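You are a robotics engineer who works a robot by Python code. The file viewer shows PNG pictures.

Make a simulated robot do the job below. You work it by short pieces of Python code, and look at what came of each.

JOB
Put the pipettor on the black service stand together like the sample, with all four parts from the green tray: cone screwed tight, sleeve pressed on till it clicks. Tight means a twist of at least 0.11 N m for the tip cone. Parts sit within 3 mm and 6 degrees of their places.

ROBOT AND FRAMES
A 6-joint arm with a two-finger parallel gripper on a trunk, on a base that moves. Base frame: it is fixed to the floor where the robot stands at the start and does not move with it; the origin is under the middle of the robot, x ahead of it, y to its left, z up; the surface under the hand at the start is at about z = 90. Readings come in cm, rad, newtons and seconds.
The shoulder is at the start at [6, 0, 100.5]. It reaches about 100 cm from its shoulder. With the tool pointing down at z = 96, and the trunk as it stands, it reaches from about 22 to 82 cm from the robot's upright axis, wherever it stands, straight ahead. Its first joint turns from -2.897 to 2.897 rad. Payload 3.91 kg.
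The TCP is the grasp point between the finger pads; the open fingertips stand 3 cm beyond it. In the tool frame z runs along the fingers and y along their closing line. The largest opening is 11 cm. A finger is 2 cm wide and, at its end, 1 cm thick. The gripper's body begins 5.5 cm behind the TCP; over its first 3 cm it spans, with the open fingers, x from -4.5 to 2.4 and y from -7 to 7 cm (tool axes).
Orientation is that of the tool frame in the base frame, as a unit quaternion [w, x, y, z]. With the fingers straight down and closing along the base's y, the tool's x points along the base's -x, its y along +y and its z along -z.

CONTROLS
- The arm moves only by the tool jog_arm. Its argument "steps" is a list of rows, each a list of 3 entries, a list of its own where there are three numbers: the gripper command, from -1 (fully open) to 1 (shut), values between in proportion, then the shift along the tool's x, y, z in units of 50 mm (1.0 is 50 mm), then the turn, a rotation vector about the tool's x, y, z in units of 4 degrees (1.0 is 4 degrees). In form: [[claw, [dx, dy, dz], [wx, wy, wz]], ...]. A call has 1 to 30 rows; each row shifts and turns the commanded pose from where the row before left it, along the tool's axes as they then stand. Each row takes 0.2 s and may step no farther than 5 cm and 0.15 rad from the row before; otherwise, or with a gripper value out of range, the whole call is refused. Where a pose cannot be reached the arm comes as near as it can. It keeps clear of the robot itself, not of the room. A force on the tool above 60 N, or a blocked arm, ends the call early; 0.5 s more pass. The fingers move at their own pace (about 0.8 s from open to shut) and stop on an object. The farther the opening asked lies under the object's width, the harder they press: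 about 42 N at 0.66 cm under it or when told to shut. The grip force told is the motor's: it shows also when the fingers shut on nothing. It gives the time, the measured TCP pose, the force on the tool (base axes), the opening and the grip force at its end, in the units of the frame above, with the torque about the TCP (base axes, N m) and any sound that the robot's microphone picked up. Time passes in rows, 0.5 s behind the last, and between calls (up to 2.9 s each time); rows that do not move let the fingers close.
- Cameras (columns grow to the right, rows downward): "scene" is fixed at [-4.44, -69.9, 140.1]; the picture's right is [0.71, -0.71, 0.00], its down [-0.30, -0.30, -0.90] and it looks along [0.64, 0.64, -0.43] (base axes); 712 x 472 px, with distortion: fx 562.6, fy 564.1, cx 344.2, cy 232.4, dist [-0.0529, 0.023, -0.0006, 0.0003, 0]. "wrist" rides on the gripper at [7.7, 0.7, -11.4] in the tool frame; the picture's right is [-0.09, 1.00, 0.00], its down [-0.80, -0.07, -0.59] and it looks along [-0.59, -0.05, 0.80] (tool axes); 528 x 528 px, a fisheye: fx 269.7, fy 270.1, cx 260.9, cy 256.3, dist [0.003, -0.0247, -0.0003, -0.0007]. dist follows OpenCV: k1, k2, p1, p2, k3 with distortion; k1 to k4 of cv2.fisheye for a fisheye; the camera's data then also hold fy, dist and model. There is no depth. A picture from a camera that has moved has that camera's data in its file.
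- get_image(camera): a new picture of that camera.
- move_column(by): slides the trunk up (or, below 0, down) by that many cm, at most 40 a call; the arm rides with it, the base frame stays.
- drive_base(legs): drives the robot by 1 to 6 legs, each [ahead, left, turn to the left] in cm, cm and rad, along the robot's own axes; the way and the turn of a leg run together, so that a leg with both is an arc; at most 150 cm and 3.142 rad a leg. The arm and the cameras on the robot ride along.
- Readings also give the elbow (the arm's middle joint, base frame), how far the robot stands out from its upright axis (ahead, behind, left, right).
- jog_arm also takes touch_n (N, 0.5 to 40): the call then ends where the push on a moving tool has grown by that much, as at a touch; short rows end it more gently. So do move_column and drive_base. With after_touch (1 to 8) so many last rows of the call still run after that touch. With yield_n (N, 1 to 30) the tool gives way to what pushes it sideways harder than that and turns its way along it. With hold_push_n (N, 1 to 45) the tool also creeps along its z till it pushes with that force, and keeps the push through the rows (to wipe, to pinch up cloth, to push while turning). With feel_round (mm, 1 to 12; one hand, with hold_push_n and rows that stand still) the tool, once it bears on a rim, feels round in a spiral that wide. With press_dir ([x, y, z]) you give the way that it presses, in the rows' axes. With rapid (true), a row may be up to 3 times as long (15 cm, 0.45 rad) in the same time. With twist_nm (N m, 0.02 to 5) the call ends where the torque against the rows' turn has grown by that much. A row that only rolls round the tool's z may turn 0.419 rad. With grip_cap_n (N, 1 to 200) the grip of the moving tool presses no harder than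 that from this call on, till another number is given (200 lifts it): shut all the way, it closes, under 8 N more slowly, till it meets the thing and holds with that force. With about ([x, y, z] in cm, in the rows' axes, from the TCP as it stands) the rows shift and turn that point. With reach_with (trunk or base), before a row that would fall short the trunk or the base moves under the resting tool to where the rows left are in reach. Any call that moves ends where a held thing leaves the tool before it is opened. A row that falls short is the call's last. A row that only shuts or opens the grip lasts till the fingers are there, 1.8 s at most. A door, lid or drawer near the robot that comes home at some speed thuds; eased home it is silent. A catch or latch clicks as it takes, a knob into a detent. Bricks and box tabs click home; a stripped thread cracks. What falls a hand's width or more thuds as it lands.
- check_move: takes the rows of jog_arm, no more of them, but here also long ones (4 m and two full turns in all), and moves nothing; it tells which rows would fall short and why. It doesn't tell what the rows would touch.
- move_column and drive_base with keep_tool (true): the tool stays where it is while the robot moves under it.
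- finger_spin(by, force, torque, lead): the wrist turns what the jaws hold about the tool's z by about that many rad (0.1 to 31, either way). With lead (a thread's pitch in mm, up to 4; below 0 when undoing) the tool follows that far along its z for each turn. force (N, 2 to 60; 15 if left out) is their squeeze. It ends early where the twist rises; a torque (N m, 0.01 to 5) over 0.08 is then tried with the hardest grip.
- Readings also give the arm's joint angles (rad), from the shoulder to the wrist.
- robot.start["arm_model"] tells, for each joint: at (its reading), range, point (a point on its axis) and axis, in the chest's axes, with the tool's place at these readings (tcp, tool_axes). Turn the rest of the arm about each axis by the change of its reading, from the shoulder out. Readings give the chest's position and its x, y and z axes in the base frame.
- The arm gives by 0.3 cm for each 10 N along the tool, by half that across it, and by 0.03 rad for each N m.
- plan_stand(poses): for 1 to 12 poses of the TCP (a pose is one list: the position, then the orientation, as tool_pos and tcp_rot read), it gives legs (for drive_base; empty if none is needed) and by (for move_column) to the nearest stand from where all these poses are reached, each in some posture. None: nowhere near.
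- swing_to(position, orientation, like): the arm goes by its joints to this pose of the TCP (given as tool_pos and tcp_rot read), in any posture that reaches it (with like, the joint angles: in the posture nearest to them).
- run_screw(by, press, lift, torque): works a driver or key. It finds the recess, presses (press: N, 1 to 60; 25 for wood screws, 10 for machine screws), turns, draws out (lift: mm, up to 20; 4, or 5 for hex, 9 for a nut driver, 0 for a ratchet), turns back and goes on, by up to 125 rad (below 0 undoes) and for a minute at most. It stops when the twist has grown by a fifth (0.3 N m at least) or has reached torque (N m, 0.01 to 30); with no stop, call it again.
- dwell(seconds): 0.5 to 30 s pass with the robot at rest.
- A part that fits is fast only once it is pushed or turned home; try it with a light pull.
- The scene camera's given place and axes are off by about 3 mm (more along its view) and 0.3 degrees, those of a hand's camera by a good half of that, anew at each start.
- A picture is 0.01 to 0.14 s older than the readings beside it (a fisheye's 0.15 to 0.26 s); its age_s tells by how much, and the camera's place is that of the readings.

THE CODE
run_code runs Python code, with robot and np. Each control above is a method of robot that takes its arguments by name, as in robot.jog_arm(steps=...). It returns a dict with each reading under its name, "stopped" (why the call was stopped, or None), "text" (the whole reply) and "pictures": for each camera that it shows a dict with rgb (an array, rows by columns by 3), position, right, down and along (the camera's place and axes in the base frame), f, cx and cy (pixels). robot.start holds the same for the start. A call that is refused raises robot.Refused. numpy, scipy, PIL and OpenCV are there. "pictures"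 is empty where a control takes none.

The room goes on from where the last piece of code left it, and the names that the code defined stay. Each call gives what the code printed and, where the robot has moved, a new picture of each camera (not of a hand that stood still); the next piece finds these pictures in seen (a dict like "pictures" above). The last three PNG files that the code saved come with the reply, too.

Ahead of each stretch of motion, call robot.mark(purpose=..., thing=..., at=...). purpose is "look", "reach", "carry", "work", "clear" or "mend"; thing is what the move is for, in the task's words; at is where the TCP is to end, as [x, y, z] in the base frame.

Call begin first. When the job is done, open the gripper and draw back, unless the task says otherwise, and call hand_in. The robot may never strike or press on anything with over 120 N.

Request:
begin()

```text
The code runs in /workdir/runs/start0.
t: 0.0
tool_pos: [43.48, 5.84, 126.35]
tcp_rot: [-0.001, -0.001, 1.0, 0.001]
force: [-0.4, 0.3, 0.5]
torque: [0.0, -0.02, 0.0]
opening: 11.03
grip_force: 0.0
joint angles: [-0.33, 0.141, 0.0, 1.206, 0.0, 1.794, 0.33]
elbow: [7.03, 0.42, 143.78]
trunk travel left (down, up): [-42.0, 12.0]
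robot x, y, heading: [0.02, -0.0, -0.002]
stands out: [48.0, 28.0, 28.0, 28.0]
chest position: [-0.04, 0.07, 100.42]
chest axes: [[1.0, 0.0, -0.0004], [0.0, 1.0, -0.0002], [0.0004, 0.0002, 1.0]]
at 0 s; pictures: scene, wrist
```

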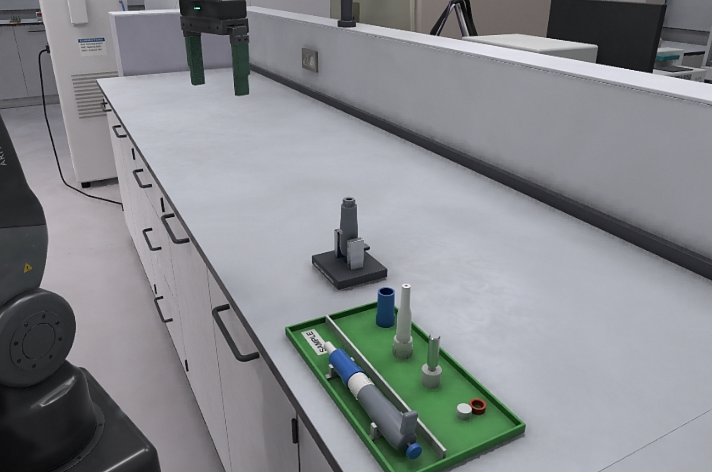

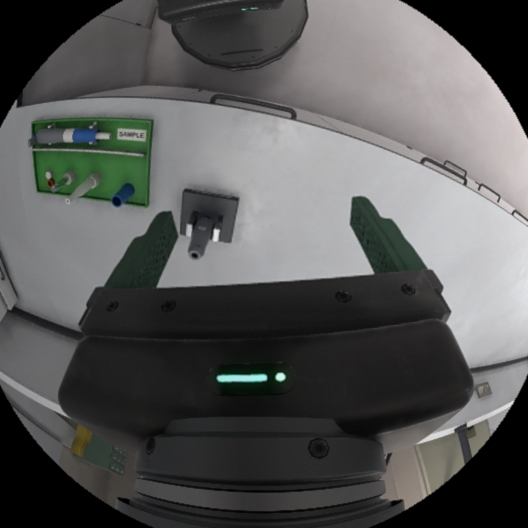

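```python
import cv2, json
from PIL import Image
print(robot.start.keys())
for k,v in robot.start.items():
    if k not in('pictures',): print(k, v)
for c,p in robot.start['pictures'].items():
    print(c,{k:(v if k!='rgb' else v.shape) for k,v in p.items()})
def crop(p,x0,y0,x1,y1,s,name):
    im=Image.fromarray(np.asarray(p['rgb']).astype(np.uint8)).crop((x0,y0,x1,y1)).resize((int((x1-x0)*s),int((y1-y0)*s)),Image.BICUBIC)
    im.save(name)
S=robot.start['pictures']['scene'];W=robot.start['pictures']['wrist']
crop(S,275,270,535,472,4.5,'a.png')
crop(S,300,185,400,295,8,'b.png')
crop(W,20,105,250,270,5,'c.png')
```

```text
dict_keys(['stopped', 'text', 't', 'tool_pos', 'tcp_rot', 'force', 'torque', 'opening', 'grip_force', 'joint angles', 'elbow', 'trunk travel left (down, up)', 'robot x, y, heading', 'stands out', 'chest position', 'chest axes', 'pictures', 'arm_model'])
stopped None
text t: 0.0
tool_pos: [43.48, 5.84, 126.35]
tcp_rot: [-0.001, -0.001, 1.0, 0.001]
force: [-0.4, 0.3, 0.5]
torque: [0.0, -0.02, 0.0]
opening: 11.03
grip_force: 0.0
joint angles: [-0.33, 0.141, 0.0, 1.206, 0.0, 1.794, 0.33]
elbow: [7.03, 0.42, 143.78]
trunk travel left (down, up): [-42.0, 12.0]
robot x, y, heading: [0.02, -0.0, -0.002]
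stands out: [48.0, 28.0, 28.0, 28.0]
chest position: [-0.04, 0.07, 100.42]
chest axes: [[1.0, 0.0, -0.0004], [0.0, 1.0, -0.0002], [0.0004, 0.0002, 1.0]]
t 0.0
tool_pos [43.48, 5.84, 126.35]
tcp_rot [-0.001, -0.001, 1.0, 0.001]
force [-0.4, 0.3, 0.5]
torque [0.0, -0.02, 0.0]
opening 11.03
grip_force 0.0
joint angles [-0.33, 0.141, 0.0, 1.206, 0.0, 1.794, 0.33]
elbow [7.03, 0.42, 143.78]
trunk travel left (down, up) [-42.0, 12.0]
robot x, y, heading [0.02, -0.0, -0.002]
stands out [48.0, 28.0, 28.0, 28.0]
chest position [-0.04, 0.07, 100.42]
chest axes [[1.0, 0.0, -0.0004], [0.0, 1.0, -0.0002], [0.0004, 0.0002, 1.0]]
arm_model {'at': [-0.32987, 0.14067, 0.0, 1.2062, 0.0, 1.79472, 0.32969], 'range': [[-2.86234, 2.86234], [-1.46608, 2.05949], [0.0, 0.0], [0.03491, 2.6529], [-2.86234, 2.86234], [-2.00713, 2.00713], [-3.00197, 3.00197]], 'point': [[5.97, -0.02, -17.99], [5.96, -0.02, 0.01], [7.67, 0.56, 12.79], [6.97, 0.32, 43.29], [18.65, 4.32, 40.98], [43.33, 5.89, 46.43], [43.34, 5.89, 39.43]], 'axis': [[0.0004, 0.0002, -1.0], [-0.3239, 0.9461, 0.0001], [0.0, 0.0, 0.0], [-0.3239, 0.9461, 0.0001], [0.9224, 0.3157, 0.2225], [-0.3239, 0.9461, 0.0], [0.0004, 0.0001, -1.0]], 'slides': [False, False, False, False, False, False, False], 'tcp': [43.34, 5.89, 25.93], 'tool_axes': [[-1.0, -0.0001, -0.0004], [-0.0001, 1.0, 0.0001], [0.0004, 0.0001, -1.0]]}
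scene {'position': array([ -4.44, -69.9 , 140.1 ]), 'right': array([ 0.7068, -0.7074,  0.    ]), 'down': array([-0.3018, -0.3016, -0.9044]), 'along': array([ 0.6398,  0.6393, -0.4267]), 'f': 562.6, 'cx': 344.2, 'cy': 232.4, 'fy': 564.1, 'dist': array([-0.0529,  0.023 , -0.0006,  0.0003,  0.    ]), 'model': 'radial', 'age_s': 0.073, 'rgb': (472, 712, 3)}
wrist {'position': array([ 35.76,   6.53, 137.84]), 'right': array([ 8.820e-02,  9.961e-01, -3.000e-04]), 'down': array([ 0.8011, -0.0708,  0.5944]), 'along': array([ 0.5921, -0.0526, -0.8042]), 'f': 269.7, 'cx': 260.9, 'cy': 256.3, 'fy': 270.1, 'dist': array([ 0.003 , -0.0247, -0.0003, -0.0007]), 'model': 'fisheye', 'age_s': 0.173, 'rgb': (528, 528, 3)}
at 0 s; pictures: a.png, b.png, c.png
```

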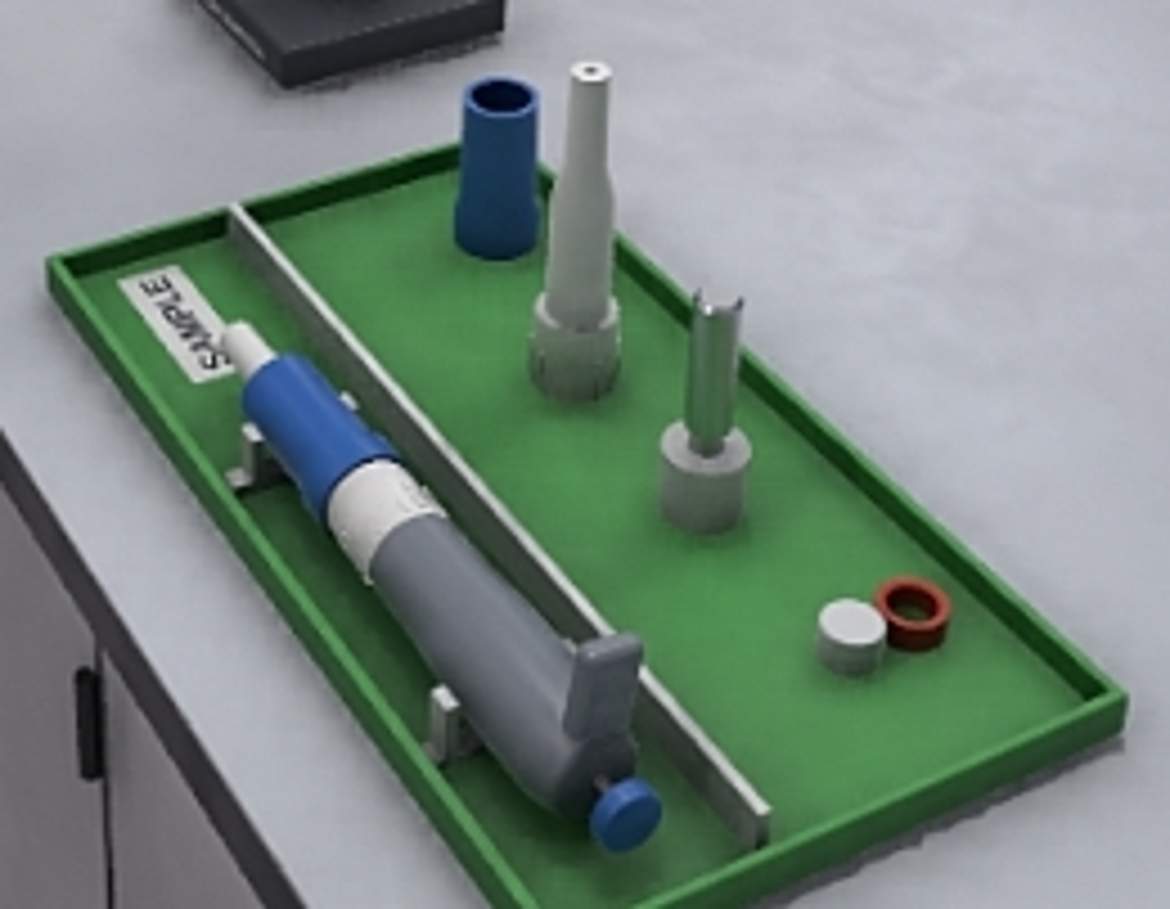

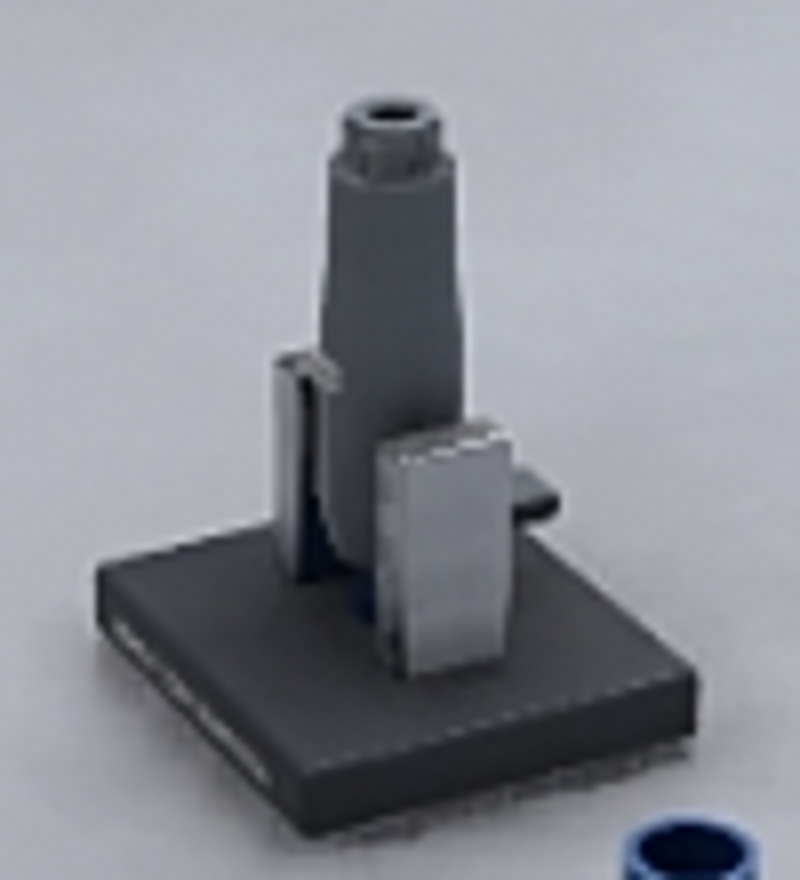

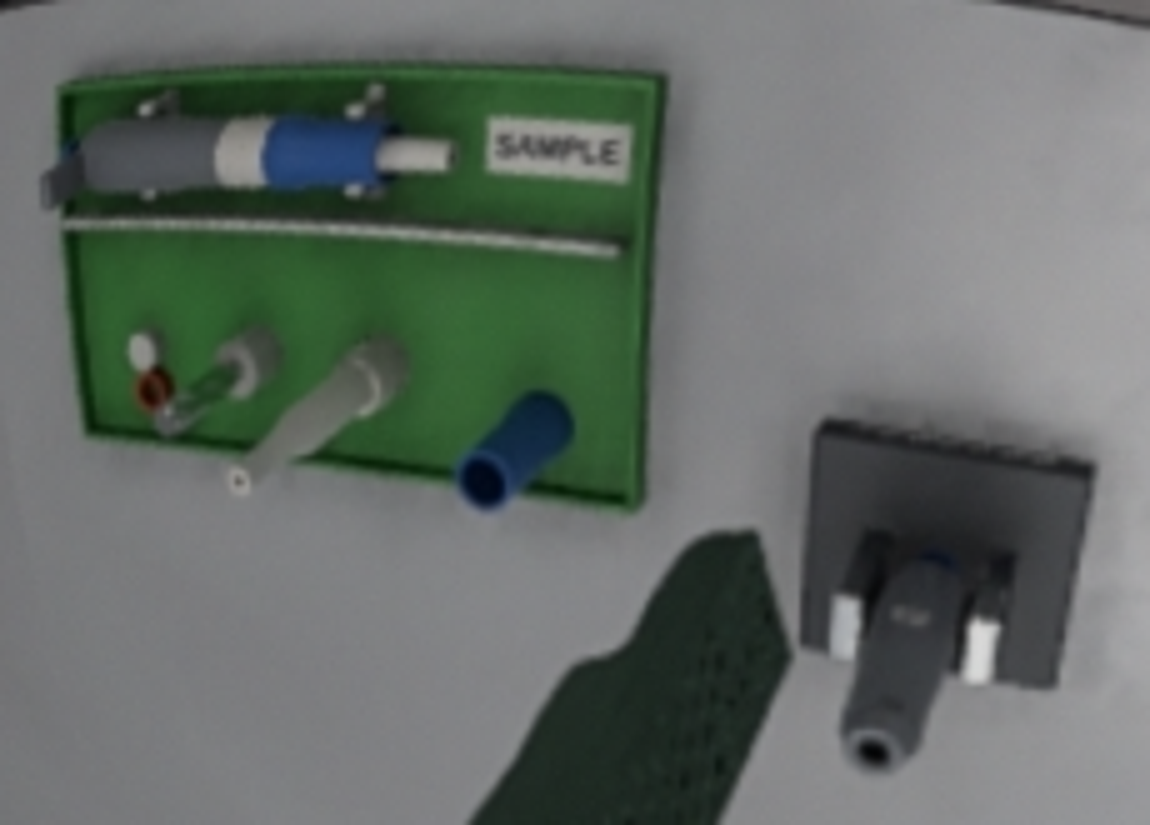

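```python
def grab(cam,n=1):
    ps=[robot.get_image(camera=cam)['pictures'][cam] for i in range(n)]
    p=dict(ps[-1]); p['rgb']=np.mean([np.asarray(q['rgb'],float) for q in ps],0)
    return p
def ray(p,u,v):
    K=np.array([[p['f'],0,p['cx']],[0,p['fy'],p['cy']],[0,0,1]])
    pt=np.array([[[u,v]]],float)
    if p['model']=='fisheye': n=cv2.fisheye.undistortPoints(pt,K,np.array(p['dist'],float))[0,0]
    else: n=cv2.undistortPoints(pt,K,np.array(p['dist'],float))[0,0]
    d=n[0]*np.array(p['right'])+n[1]*np.array(p['down'])+np.array(p['along'])
    return np.array(p['position'],float),d/np.linalg.norm(d)
def proj(p,X):
    X=np.atleast_2d(np.array(X,float))-np.array(p['position'])
    c=np.stack([X@np.array(p['right']),X@np.array(p['down']),X@np.array(p['along'])],1)
    k=p['dist']
    if p['model']=='fisheye':
        r=np.hypot(c[:,0],c[:,1])+1e-12; th=np.arctan2(r,c[:,2]); td=th*(1+k[0]*th**2+k[1]*th**4+k[2]*th**6+k[3]*th**8)
        x=c[:,0]/r*td;y=c[:,1]/r*td
    else:
        a=c[:,0]/c[:,2];b=c[:,1]/c[:,2];r2=a*a+b*b;s=1+k[0]*r2+k[1]*r2**2+k[4]*r2**3
        x=a*s+2*k[2]*a*b+k[3]*(r2+2*a*a);y=b*s+k[2]*(r2+2*b*b)+2*k[3]*a*b
    return np.stack([p['f']*x+p['cx'],p['fy']*y+p['cy']],1)
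def onz(p,u,v,z):
    o,d=ray(p,u,v);return o+d*(z-o[2])/d[2]
def tri(*rs):
    A=np.zeros((3,3));b=np.zeros(3)
    for o,d in rs:
        M=np.eye(3)-np.outer(d,d);A+=M;b+=M@o
    X=np.linalg.solve(A,b)
    return X,[float(np.linalg.norm(np.cross(X-o,d))) for o,d in rs]
np.set_printoptions(precision=3,suppress=True)
r=robot.get_image(camera='scene');print(r['text'])
S0=grab('scene',8);W0=grab('wrist',8)
r=robot.get_image(camera='scene');print(r['text'])
crop(S0,365,275,495,425,7,'a.png')
crop(W0,35,160,145,215,10,'c.png')
def sa(x,y): return (275+x/4.5-.5,270+y/4.5-.5)
def sb(x,y): return (300+x/8-.5,185+y/8-.5)
def wc(x,y): return (20+x/5-.5,105+y/5-.5)
for n,a,b in [('body top',sb(393,112),wc(873,750)),('sleeve top',sa(501,95),wc(485,484)),('cone top',sa(591,71),wc(238,481)),('piston top',sa(718,300),wc(168,420)),('ring',sa(914,600),wc(152,390)),('white',sa(851,621),wc(143,352)),('tray c',sa(50,258),wc(665,75)),('tray c2',sa(1128,695),wc(85,435)),('stand',sb(100,570),wc(1093,467)),('stand2',sb(308,777),wc(818,430)),('stand3',sb(697,668),wc(800,648))]:
    print(n,*tri(ray(S0,*a),ray(W0,*b)))
```

```text
taken
taken
body top [ 59.865  -6.449 103.747] [0.26280152046877847, 0.2628015204687627]
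sleeve top [ 51.907 -22.321  95.534] [0.200167805697108, 0.20016780569710424]
cone top [ 47.696 -29.339 101.149] [0.21314569904852654, 0.21314569904851535]
piston top [ 45.619 -35.936  97.208] [0.23324242412533985, 0.2332424241253417]
ring [ 45.589 -43.225  90.663] [0.335191761702926, 0.3351917617029175]
white [ 43.535 -42.594  90.927] [0.2278091425779795, 0.227809142577977]
tray c [ 39.154 -13.245  90.694] [0.39377833434059983, 0.3937783343406225]
tray c2 [ 46.532 -49.36   90.652] [0.2987796533749697, 0.29877965337495443]
stand [56.578  0.175 91.302] [0.5121952943308419, 0.512195294330836]
stand2 [ 53.605 -10.022  91.29 ] [0.31380190663174745, 0.3138019066317349]
stand3 [ 62.943 -13.002  91.479] [0.23386985275302508, 0.23386985275303707]
at 0 s; pictures: a.png, c.png
```

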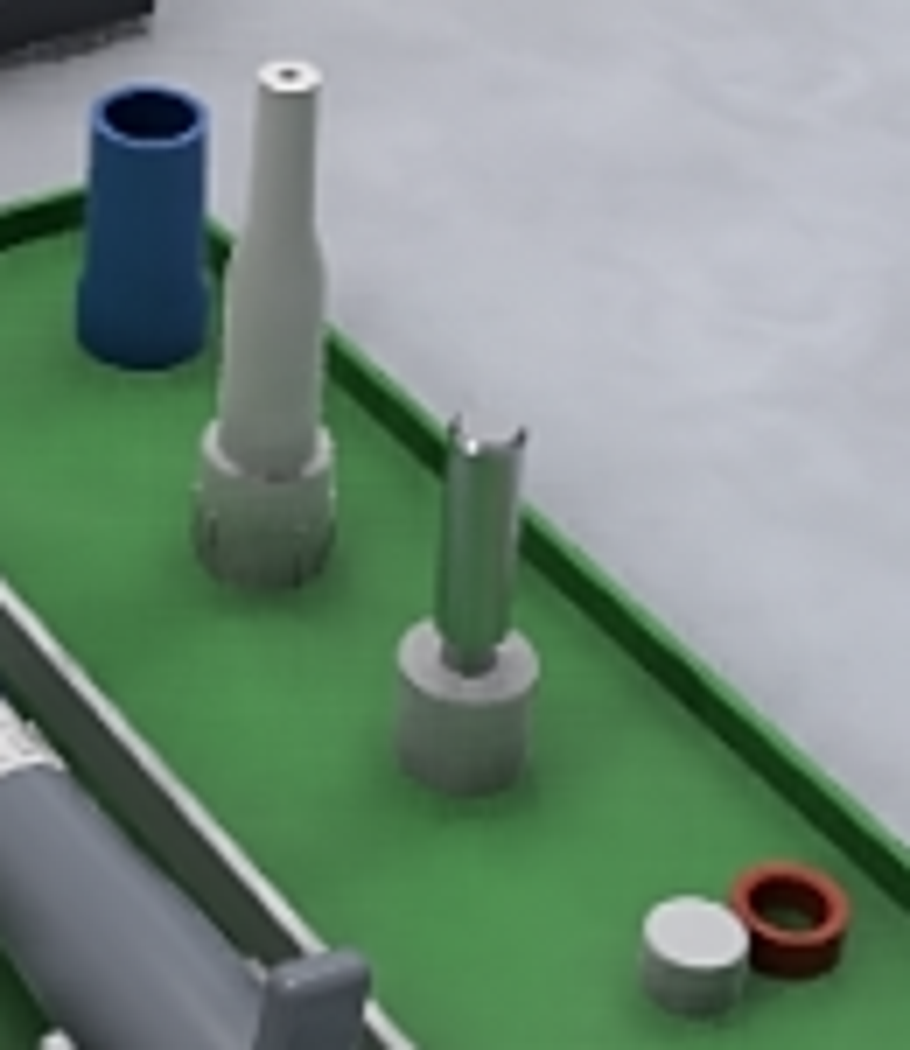

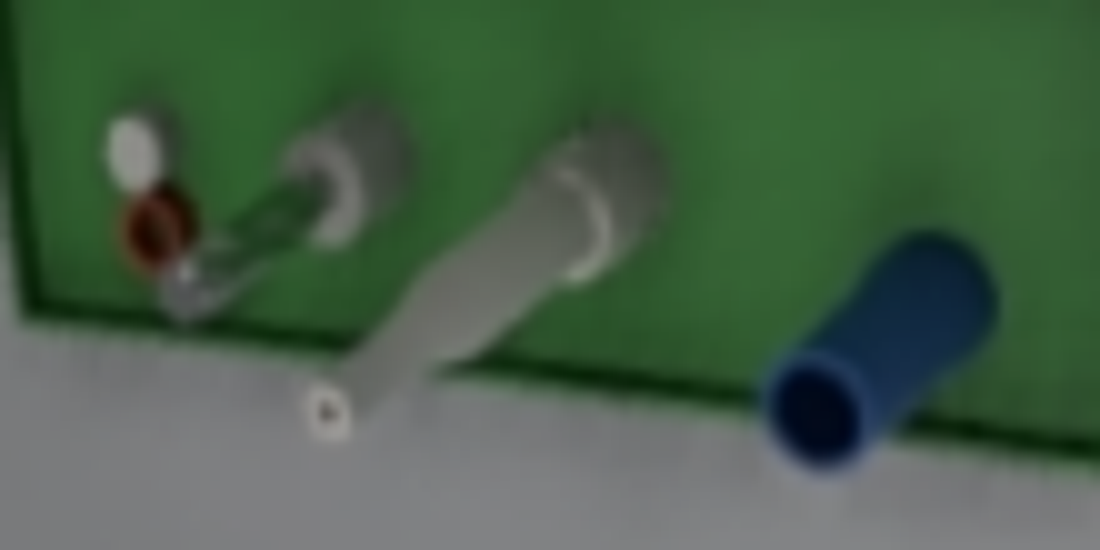

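```python
crop(S0,165,0,265,105,8,'a.png')
crop(S0,315,330,435,465,7,'b.png')
crop(W0,22,112,122,157,11,'c.png')
def s2(x,y): return (365+x/7-.5,275+y/7-.5)
def dia(p,a,b,X):
    o,d1=ray(p,*a);o,d2=ray(p,*b);return np.linalg.norm(np.array(X)-o)*np.linalg.norm(d1-d2)
print('ring OD',dia(S0,s2(732,903),s2(849,908),[45.6,-43.2,90.7]),'ID',dia(S0,s2(749,903),s2(833,908),[45.6,-43.2,90.7]))
print('white',dia(S0,s2(643,932),s2(748,938),[43.5,-42.6,90.9]))
print('piston',dia(S0,s2(446,480),s2(522,486),[45.6,-35.9,96]),'stem',dia(S0,s2(440,655),s2(497,660),[45.6,-35.9,92]),'holder',dia(S0,s2(398,655),s2(540,665),[45.6,-35.9,92]))
print('cone tip',dia(S0,s2(259,76),s2(321,80),[47.7,-29.3,101]),'neck',dia(S0,s2(246,232),s2(320,236),[47.7,-29.3,97.5]),'sh',dia(S0,s2(231,275),s2(328,281),[47.7,-29.3,96.5]),'sh2',dia(S0,s2(217,445),s2(322,450),[47.7,-29.3,92.5]),'nut',dia(S0,s2(193,530),s2(336,538),[47.7,-29.3,91]))
print('sleeve top',dia(S0,s2(91,113),s2(209,118),[51.9,-22.3,95.5]),'ID',dia(S0,s2(101,113),s2(199,118),[51.9,-22.3,95.5]),'bot',dia(S0,s2(76,320),s2(210,326),[51.9,-22.3,90.5]))
print('neck',dia(S0,sb(341,120),sb(443,120),[59.9,-6.4,103.7]),'bore',dia(S0,sb(367,112),sb(420,112),[59.9,-6.4,103.7]),'body',dia(S0,sb(330,170),sb(457,170),[59.9,-6.4,102.7]))
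```

```text
ring OD 2.0528621273892935 ID 1.4737428073998449
white 1.8227541742546836
piston 1.392946949692268 stem 1.0710857681901274 holder 2.6653586929944377
cone tip 1.1936941523379412 neck 1.4526383566749994 sh 1.915645730765782 sh2 2.1194541241227762 nut 2.908154699829033
sleeve top 2.559638895988788 ID 2.126607244564793 bot 2.980160211801667
neck 2.2045914133100584 bore 1.1454555961962856 body 2.7569504612250655
at 0 s; pictures: a.png, b.png, c.png
```

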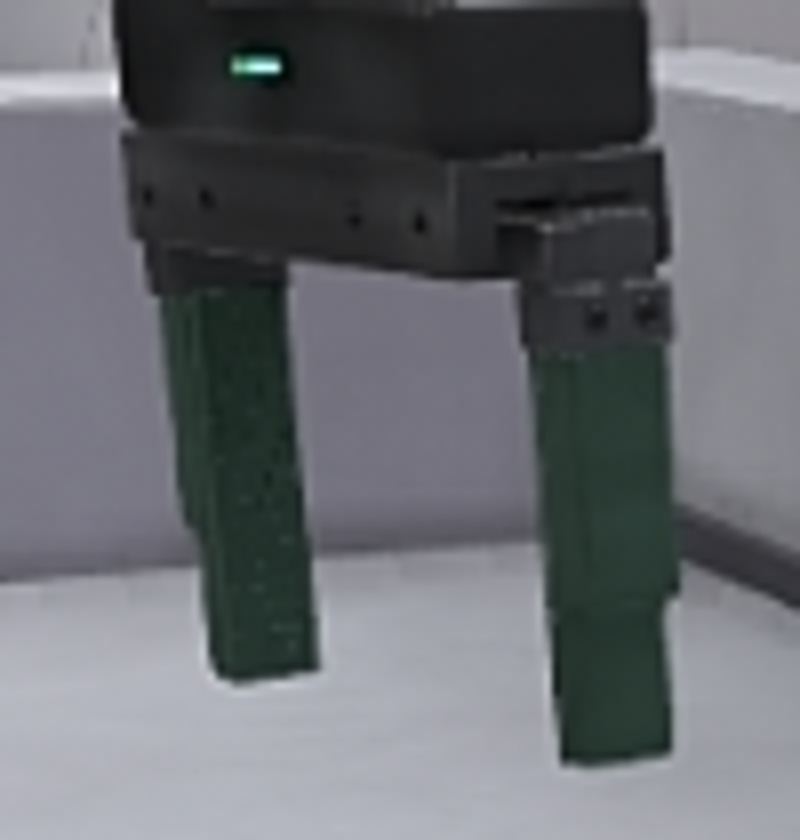

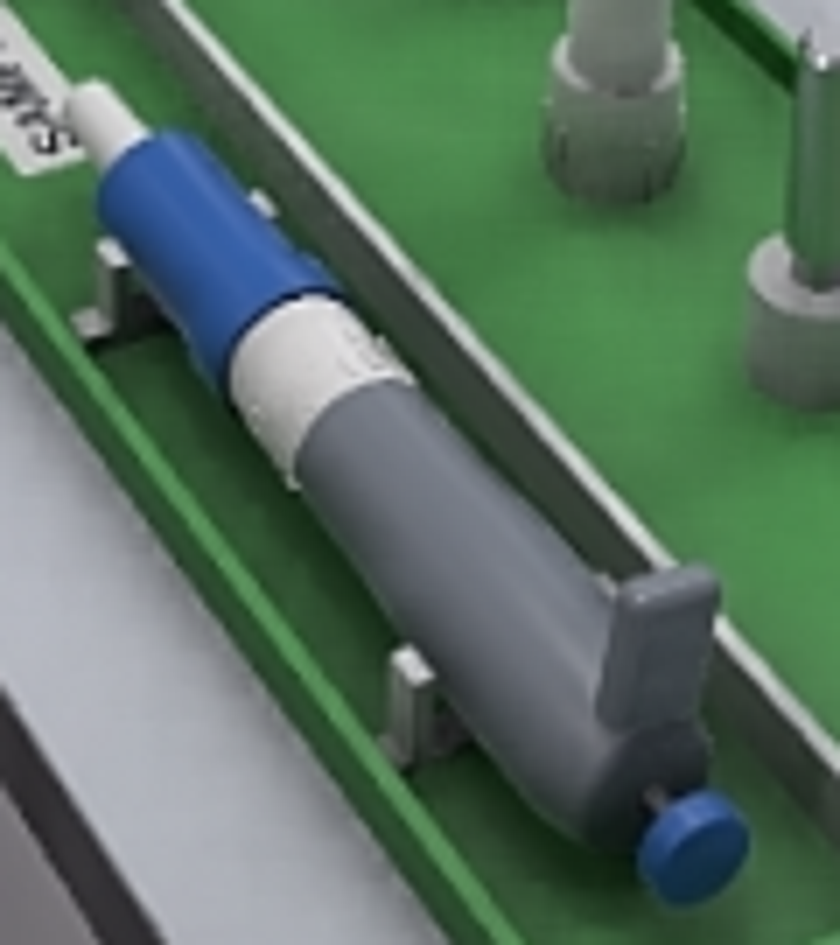

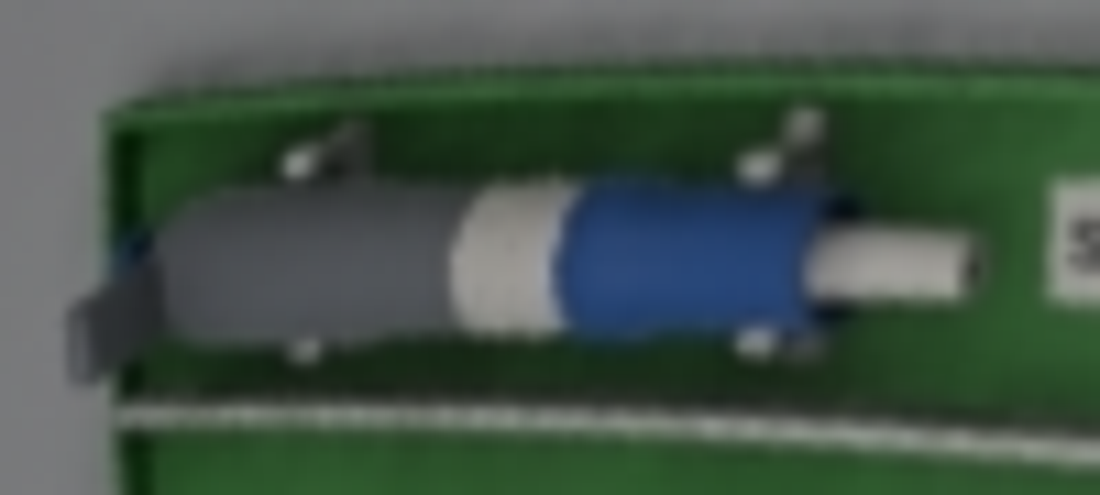

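```python
from scipy.spatial.transform import Rotation as Rot, Slerp
from scipy.optimize import least_squares
R0=np.diag([-1.,1,-1])
def Ryaw(deg): return Rot.from_euler('z',deg,degrees=True).as_matrix()@R0
def q2R(q): return Rot.from_quat([q[1],q[2],q[3],q[0]]).as_matrix()
def claw(w): return float(np.clip(1-2*w/11.,-1,1))
cmd={'p':np.array(robot.start['tool_pos'],float),'R':q2R(robot.start['tcp_rot']),'c':-1.0}
last=robot.start
def bez(P,n=400):
    P=np.array(P,float);t=np.linspace(0,1,n)[:,None];Q=[p[None,:]*np.ones((n,1)) for p in P]
    while len(Q)>1: Q=[(1-t)*a+t*b for a,b in zip(Q[:-1],Q[1:])]
    return Q[0]
def rounded(P,rad=4):
    P=[np.array(p,float) for p in P];out=[P[0][None]]
    for a,b,c in zip(P[:-2],P[1:-1],P[2:]):
        r1=min(rad,np.linalg.norm(a-b)*.5);r2=min(rad,np.linalg.norm(c-b)*.5)
        out.append(bez([b+(a-b)/np.linalg.norm(a-b)*r1,b,b+(c-b)/np.linalg.norm(c-b)*r2],30))
    out.append(P[-1][None]);return np.vstack(out)
def plan(pts,R=None,c=None,vmax=3.5,n=None,rad=4,rspan=(0,1),cspan=(0,1)):
    p0=cmd['p'];Ra=cmd['R'];R=Ra if R is None else R;c=cmd['c'] if c is None else c
    C=rounded([p0]+list(pts),rad);s=np.r_[0,np.cumsum(np.linalg.norm(np.diff(C,axis=0),axis=1))];L=s[-1]
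    rv=Rot.from_matrix(Ra.T@R).as_rotvec();ang=np.linalg.norm(rv)
    if n is None: n=int(min(30,max(2,np.ceil(L/vmax)+2,np.ceil(ang/0.13/(rspan[1]-rspan[0]))+2)))
    v=np.minimum(1,np.minimum(np.arange(1,n+1),np.arange(n,0,-1))/3.);u=np.cumsum(v)/v.sum()
    rows=[];pp=p0;Rp=Ra;poses=[]
    for ui in u:
        p=np.array([np.interp(ui*L,s,C[:,k]) for k in range(3)]) if L>1e-9 else p0
        Ri=Ra@Rot.from_rotvec(rv*np.clip((ui-rspan[0])/(rspan[1]-rspan[0]),0,1)).as_matrix()
        ci=cmd['c']+(c-cmd['c'])*np.clip((ui-cspan[0])/(cspan[1]-cspan[0]),0,1)
        rows.append([float(ci),(Rp.T@(p-pp)/5).tolist(),(np.degrees(Rot.from_matrix(Rp.T@Ri).as_rotvec())/4).tolist()]);pp=p;Rp=Ri
    return rows,pp,Rp,c
def show(r):
    print('stopped:',r['stopped']);print('\n'.join(l for l in r['text'].split('\n') if not l.startswith(('elbow','trunk','robot x','stands','chest'))))
def go(pts,R=None,c=None,vmax=3.5,n=None,rad=4,rspan=(0,1),cspan=(0,1),still=0,**kw):
    global last
    rows,p,Rn,c=plan(pts,R,c,vmax,n,rad,rspan,cspan)
    rows+= [[c,[0,0,0],[0,0,0]]]*still
    r=robot.jog_arm(steps=rows,**kw);last=r
    if r['stopped']: cmd.update(p=np.array(r['tool_pos'],float),R=q2R(r['tcp_rot']),c=c)
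    else: cmd.update(p=p,R=Rn,c=c)
    show(r);print('cmd',cmd['p'],'rot err deg',np.degrees(Rot.from_matrix(q2R(r['tcp_rot'])@Rn.T).as_rotvec()))
    return r
views=[{'W':W0,'S':S0,'p':np.array(robot.start['tool_pos']),'R':q2R(robot.start['tcp_rot']),'open':robot.start['opening']}]
def snap(n=6):
    v={'W':grab('wrist',n),'S':grab('scene',n),'p':np.array(last['tool_pos']),'R':q2R(last['tcp_rot']),'open':last['opening']};views.append(v);print('view',len(views)-1);return v
robot.mark(purpose='reach',thing='piston',at=[45.6,-35.9,104.5])
r=go([[45.6,-35.9,111],[45.6,-35.9,104.5]],R=Ryaw(-17),c=claw(4.0),rad=8,cspan=(0.1,.7),rspan=(0,.85))
v=snap();crop(v['W'],114,60,414,310,3.6,'a.png')
```

```text
stopped: None
t: 4.5
tool_pos: [45.47, -35.9, 104.66]
tcp_rot: [0.001, 0.148, 0.989, 0.0]
force: [0.3, 0.2, 0.0]
torque: [-0.03, 0.02, 0.01]
opening: 3.99
grip_force: 0.1
joint angles: [0.614, 0.576, 0.0, 1.253, 0.0, 1.311, -0.318]
joints allow a turn about the tool's z of: [3.316, -2.618]
cmd [ 45.6 -35.9 104.5] rot err deg [-0.017 -0.113 -0.022]
view 1
at 4 s; pictures: scene, wrist, a.png
```

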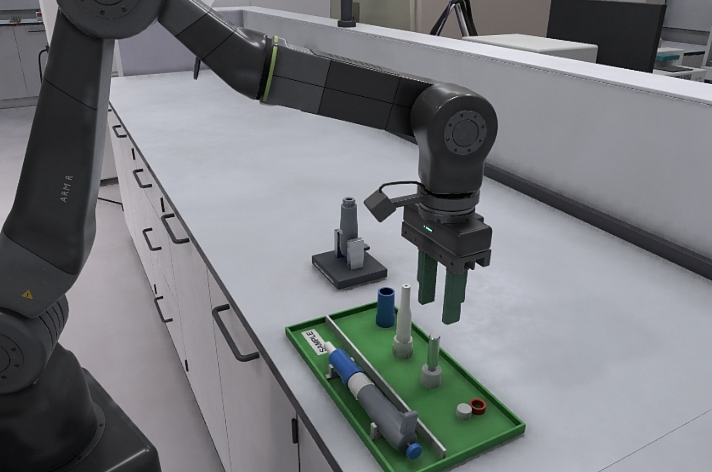

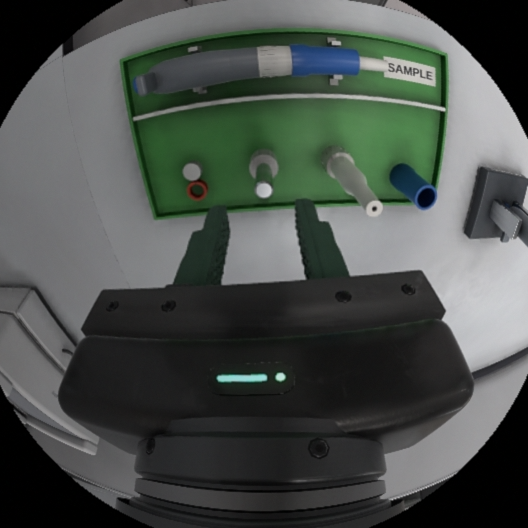

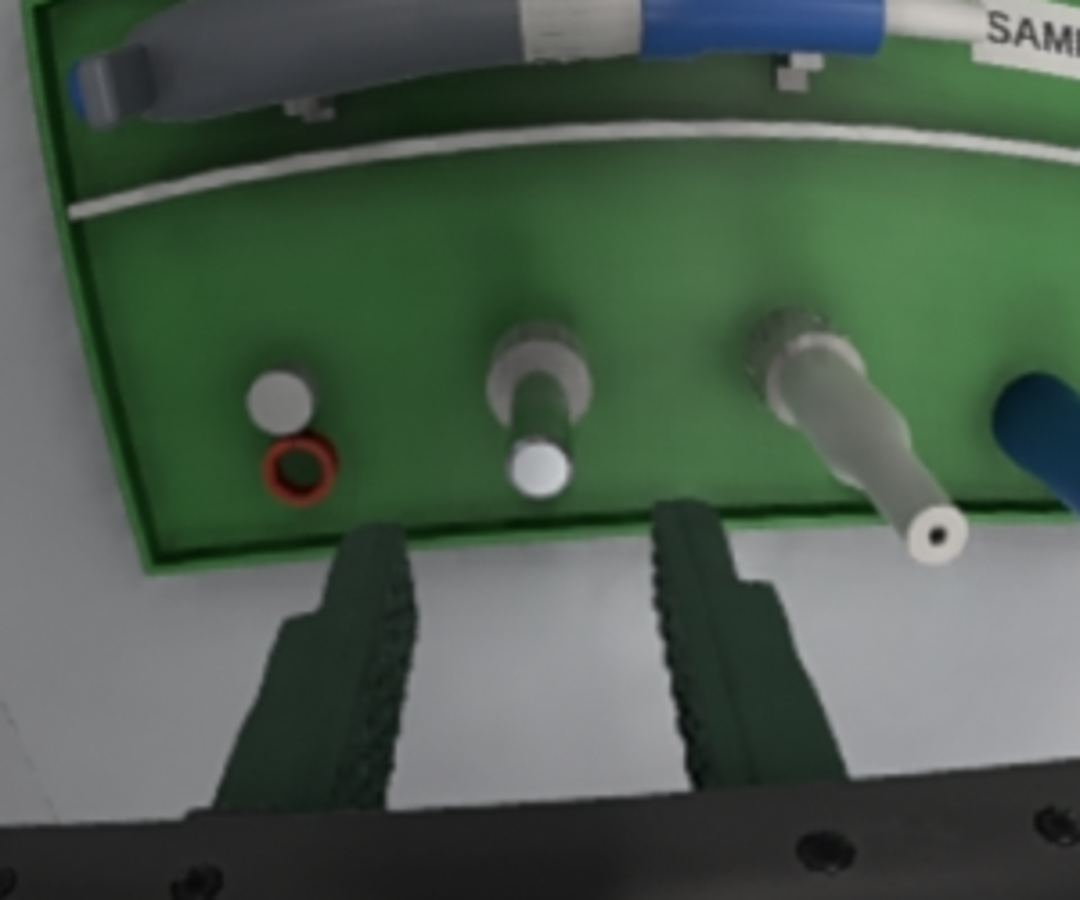

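```python
from PIL import ImageDraw
def tile(p,u,v,h=16,s=10,gain=1.0,marks=None,lines=None):
    x0=int(round(u))-h;y0=int(round(v))-h
    a=np.clip(255*(np.asarray(p['rgb'],float)/255)**(1/gain),0,255).astype(np.uint8)
    im=Image.fromarray(a).crop((x0,y0,x0+2*h,y0+2*h)).resize((2*h*s,2*h*s),Image.BICUBIC)
    d=ImageDraw.Draw(im)
    if marks is not None:
        for m in marks:
            x=(m[0]+.5-x0)*s;y=(m[1]+.5-y0)*s;d.ellipse([x-1.2,y-1.2,x+1.2,y+1.2],fill=(255,255,0))
    d.text((2,2),f'{x0},{y0}',fill=(255,0,255))
    return im
def sheet(ims,name,cols=3):
    w=max(i.width for i in ims);h=max(i.height for i in ims);rows=(len(ims)+cols-1)//cols
    o=Image.new('RGB',(w*cols,h*rows))
    for k,i in enumerate(ims): o.paste(i,((k%cols)*w,(k//cols)*h))
    o.save(name)
v=views[1];W1=v['W'];S1=v['S']
for vv in views:
    Wp=vv['W'];print(vv['R'].T@(Wp['position']-vv['p']),vv['R'].T@Wp['right'],vv['R'].T@Wp['down'],vv['R'].T@Wp['along'])
def w1(x,y): return (114+x/3.6-.5,60+y/3.6-.5)
def w0(x,y): return (35+x/10-.5,160+y/10-.5)
for n,a,b,c in [('cone',s2(290,76),w0(327,411),w1(938,535)),('piston',s2(488,428),w0(187,292),w1(540,468)),('ring',s2(790,903),w0(155,232),w1(298,470)),('white',s2(696,932),w0(135,153),w1(280,402))]:
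    print(n,tri(ray(W0,*b),ray(W1,*c)),tri(ray(S0,*a),ray(W1,*c)))
def fing(vv):
    o=vv['open']/2
    P=[[x,sg*y,z] for sg in(-1,1) for x in(-1,1) for y in(o,o+1) for z in (3,2,1,0,-1,-2)]
    return (vv['R']@np.array(P).T).T+vv['p']
sheet([tile(W1,262,235,70,7,1.6,proj(W1,fing(v)))],'a.png',1)
sheet([tile(S1,442,275,60,8,1.6,proj(S1,fing(v)))],'b.png',1)
sheet([tile(W0,155,240,40,7,1.6,proj(W0,fing(views[0]))),tile(W0,375,230,40,7,1.6,proj(W0,fing(views[0]))),tile(S0,218,62,40,7,1.6,proj(S0,fing(views[0])))],'c.png',2)
```

```text
[  7.742   0.728 -11.473] [-0.09   0.996  0.002] [-0.8   -0.071 -0.596] [-0.594 -0.055  0.803]
[  7.789   0.686 -11.595] [-0.088  0.996  0.001] [-0.802 -0.071 -0.594] [-0.591 -0.053  0.805]
cone (array([ 47.465, -28.886, 101.418]), [0.06202712833117697, 0.062027128331185656]) (array([ 48.13 , -28.893, 100.848]), [0.26977668873490684, 0.2697766887349074])
piston (array([ 45.496, -35.728,  97.199]), [0.030598889296438635, 0.030598889296425374]) (array([ 45.683, -35.868,  97.301]), [0.2270296304341387, 0.22702963043413346])
ring (array([ 45.429, -43.202,  90.372]), [0.011739435115131473, 0.011739435115142128]) (array([ 45.551, -43.248,  90.725]), [0.25097196339493705, 0.250971963394919])
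white (array([ 43.304, -42.534,  90.795]), [0.02852030850995839, 0.02852030850995406]) (array([ 43.428, -42.625,  91.053]), [0.2608305012737612, 0.2608305012737683])
at 4 s; pictures: a.png, b.png, c.png
```

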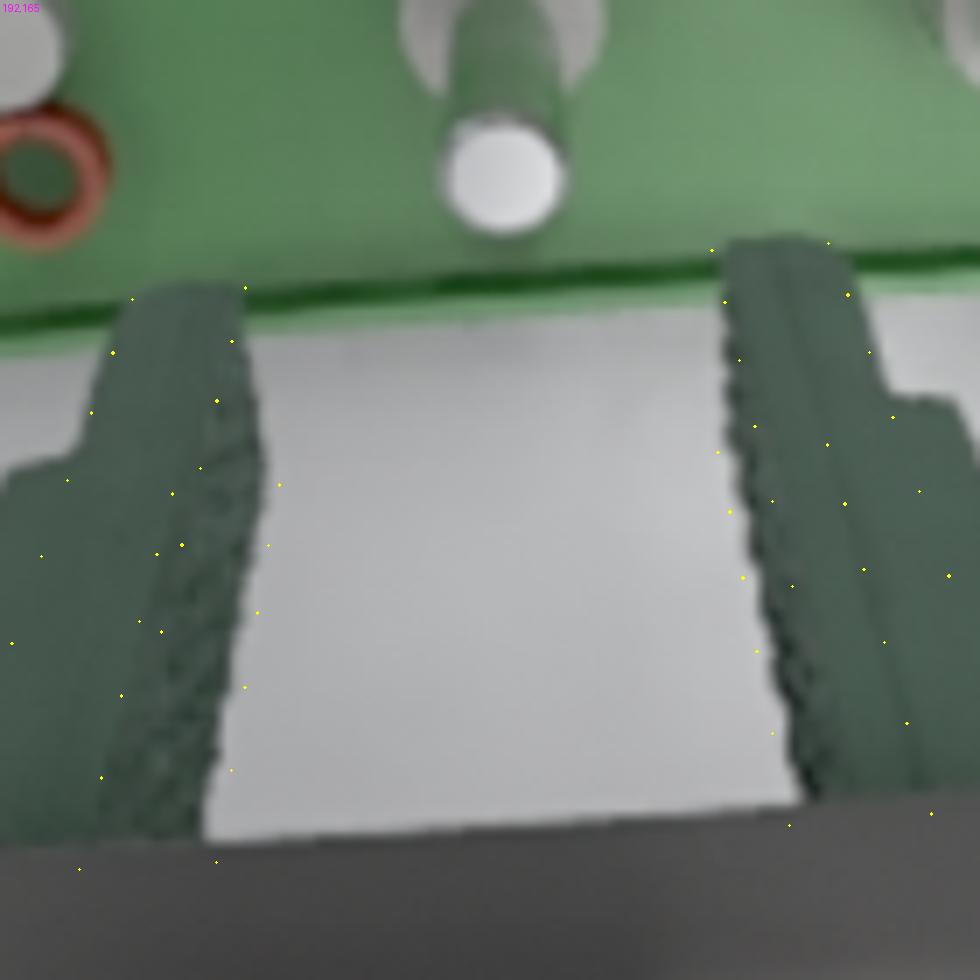

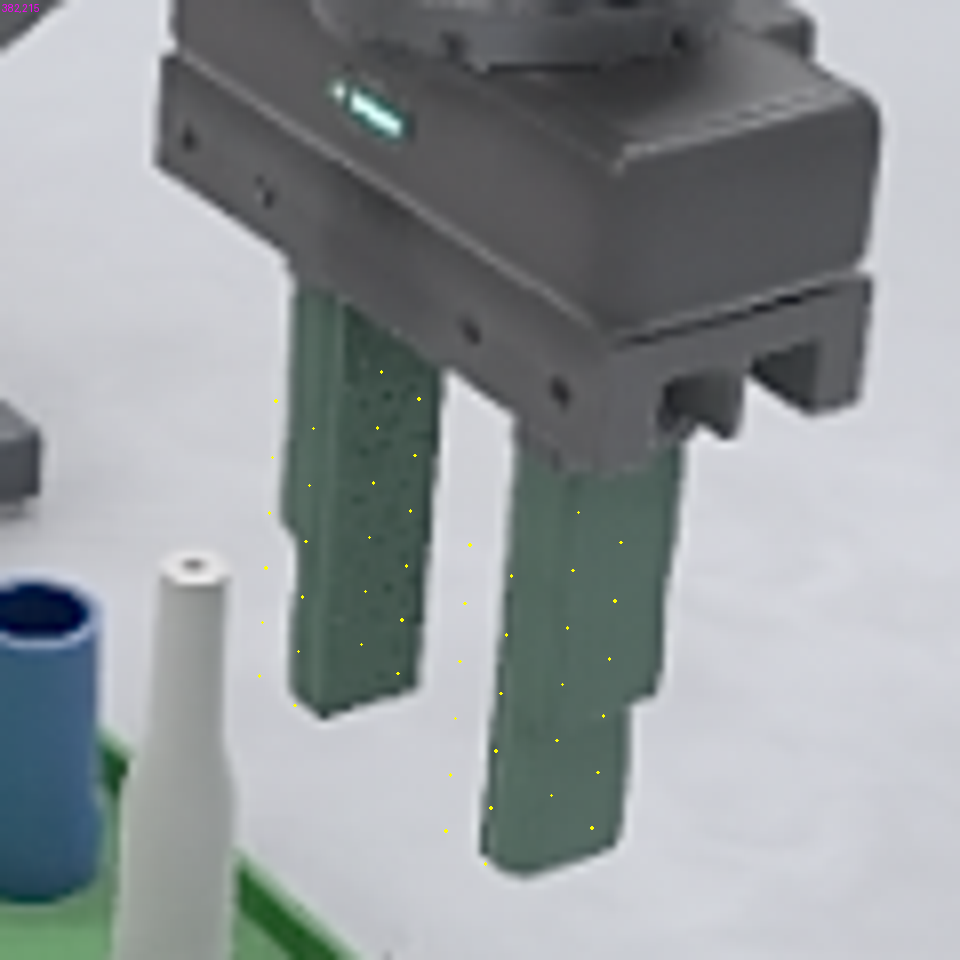

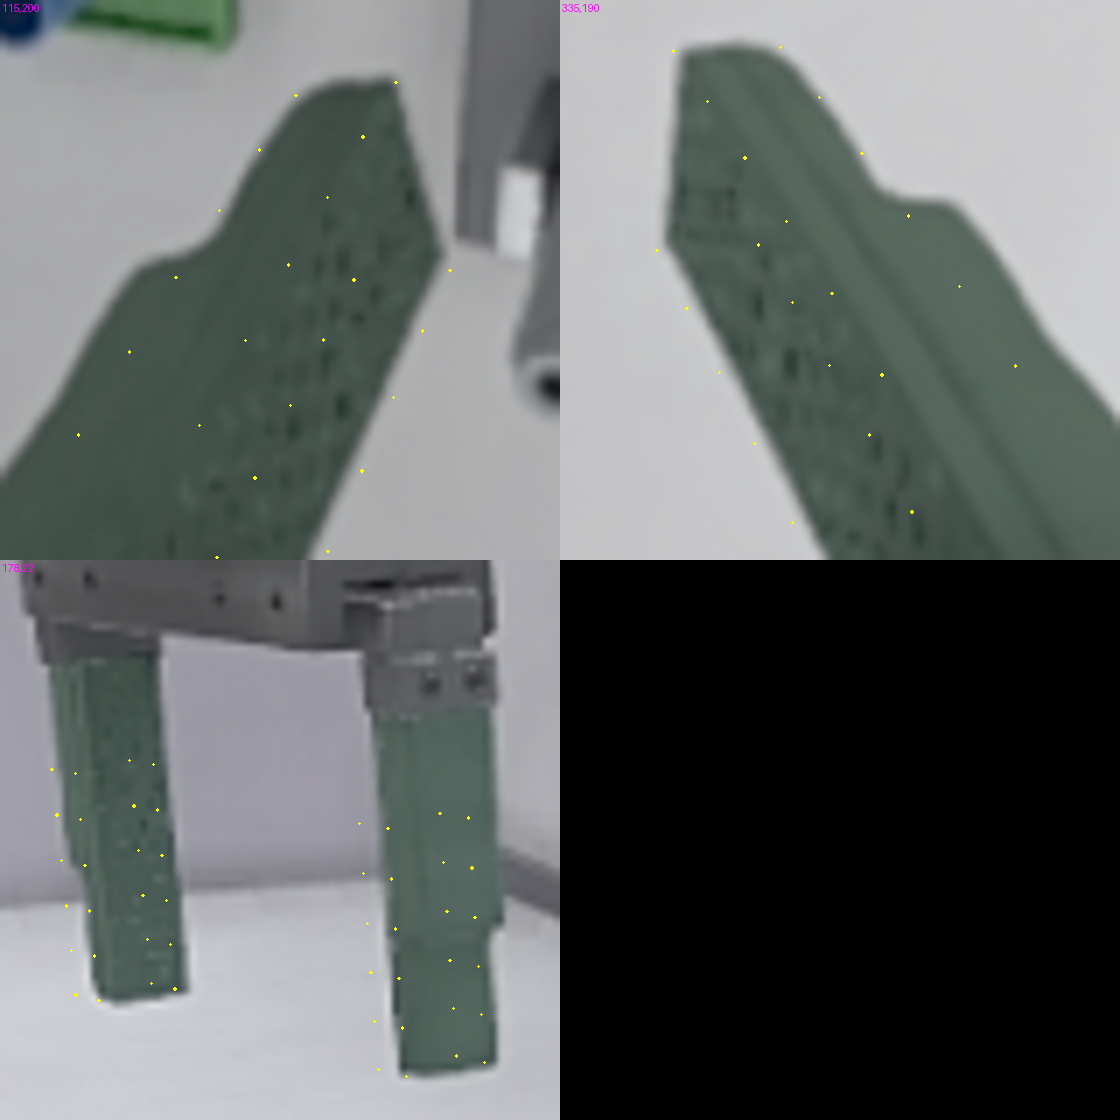

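```python
print(r['text']);print(r['pictures'].keys())
for k in r['pictures']: print({a:b for a,b in r['pictures'][k].items() if a in('position','along','right','age_s')})
print({a:b for a,b in W1.items() if a in('position','along','right','age_s')})
print({a:b for a,b in seen['wrist'].items() if a in('position','along','right','age_s')})
print(robot.get_image(camera='wrist').keys())
F={'cone':[47.5,-28.9,101.4],'piston':[45.5,-35.7,97.2],'ring':[45.43,-43.2,90.5],'white':[43.3,-42.53,90.8],'sleeve':[51.7,-22.1,95.5],'trayc':[39.1,-13.1,90.6],'trayc2':[46.4,-49.3,90.6]}
for nm,P in(('a',S0),('b',W0),('c',W1)):
    sheet([tile(P,*proj(P,X)[0],16,10,1.4) for X in F.values()],nm+'.png',4)
```

```text
t: 4.5
tool_pos: [45.47, -35.9, 104.66]
tcp_rot: [0.001, 0.148, 0.989, 0.0]
force: [0.3, 0.2, 0.0]
torque: [-0.03, 0.02, 0.01]
opening: 3.99
grip_force: 0.1
joint angles: [0.614, 0.576, 0.0, 1.253, 0.0, 1.311, -0.318]
elbow: [22.09, -10.82, 139.6]
joints allow a turn about the tool's z of: [3.316, -2.618]
trunk travel left (down, up): [-42.0, 12.0]
robot x, y, heading: [0.02, -0.0, -0.002]
stands out: [54.3, 28.0, 28.0, 41.9]
chest position: [0.1, -0.14, 100.52]
chest axes: [[1.0, 0.0, -0.0008], [0.0, 1.0, 0.001], [0.0008, -0.001, 1.0]]
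dict_keys([])
{'position': array([ 38.2 , -32.96, 116.24]), 'right': array([ 0.376,  0.927, -0.001]), 'along': array([ 0.551, -0.224, -0.803]), 'age_s': 0.19}
{'position': array([ 38.2 , -32.96, 116.24]), 'right': array([ 0.376,  0.927, -0.001]), 'along': array([ 0.551, -0.224, -0.803]), 'age_s': 0.19}
dict_keys(['stopped', 'text', 'taken', 'pictures'])
at 4 s; pictures: a.png, b.png, c.png
```

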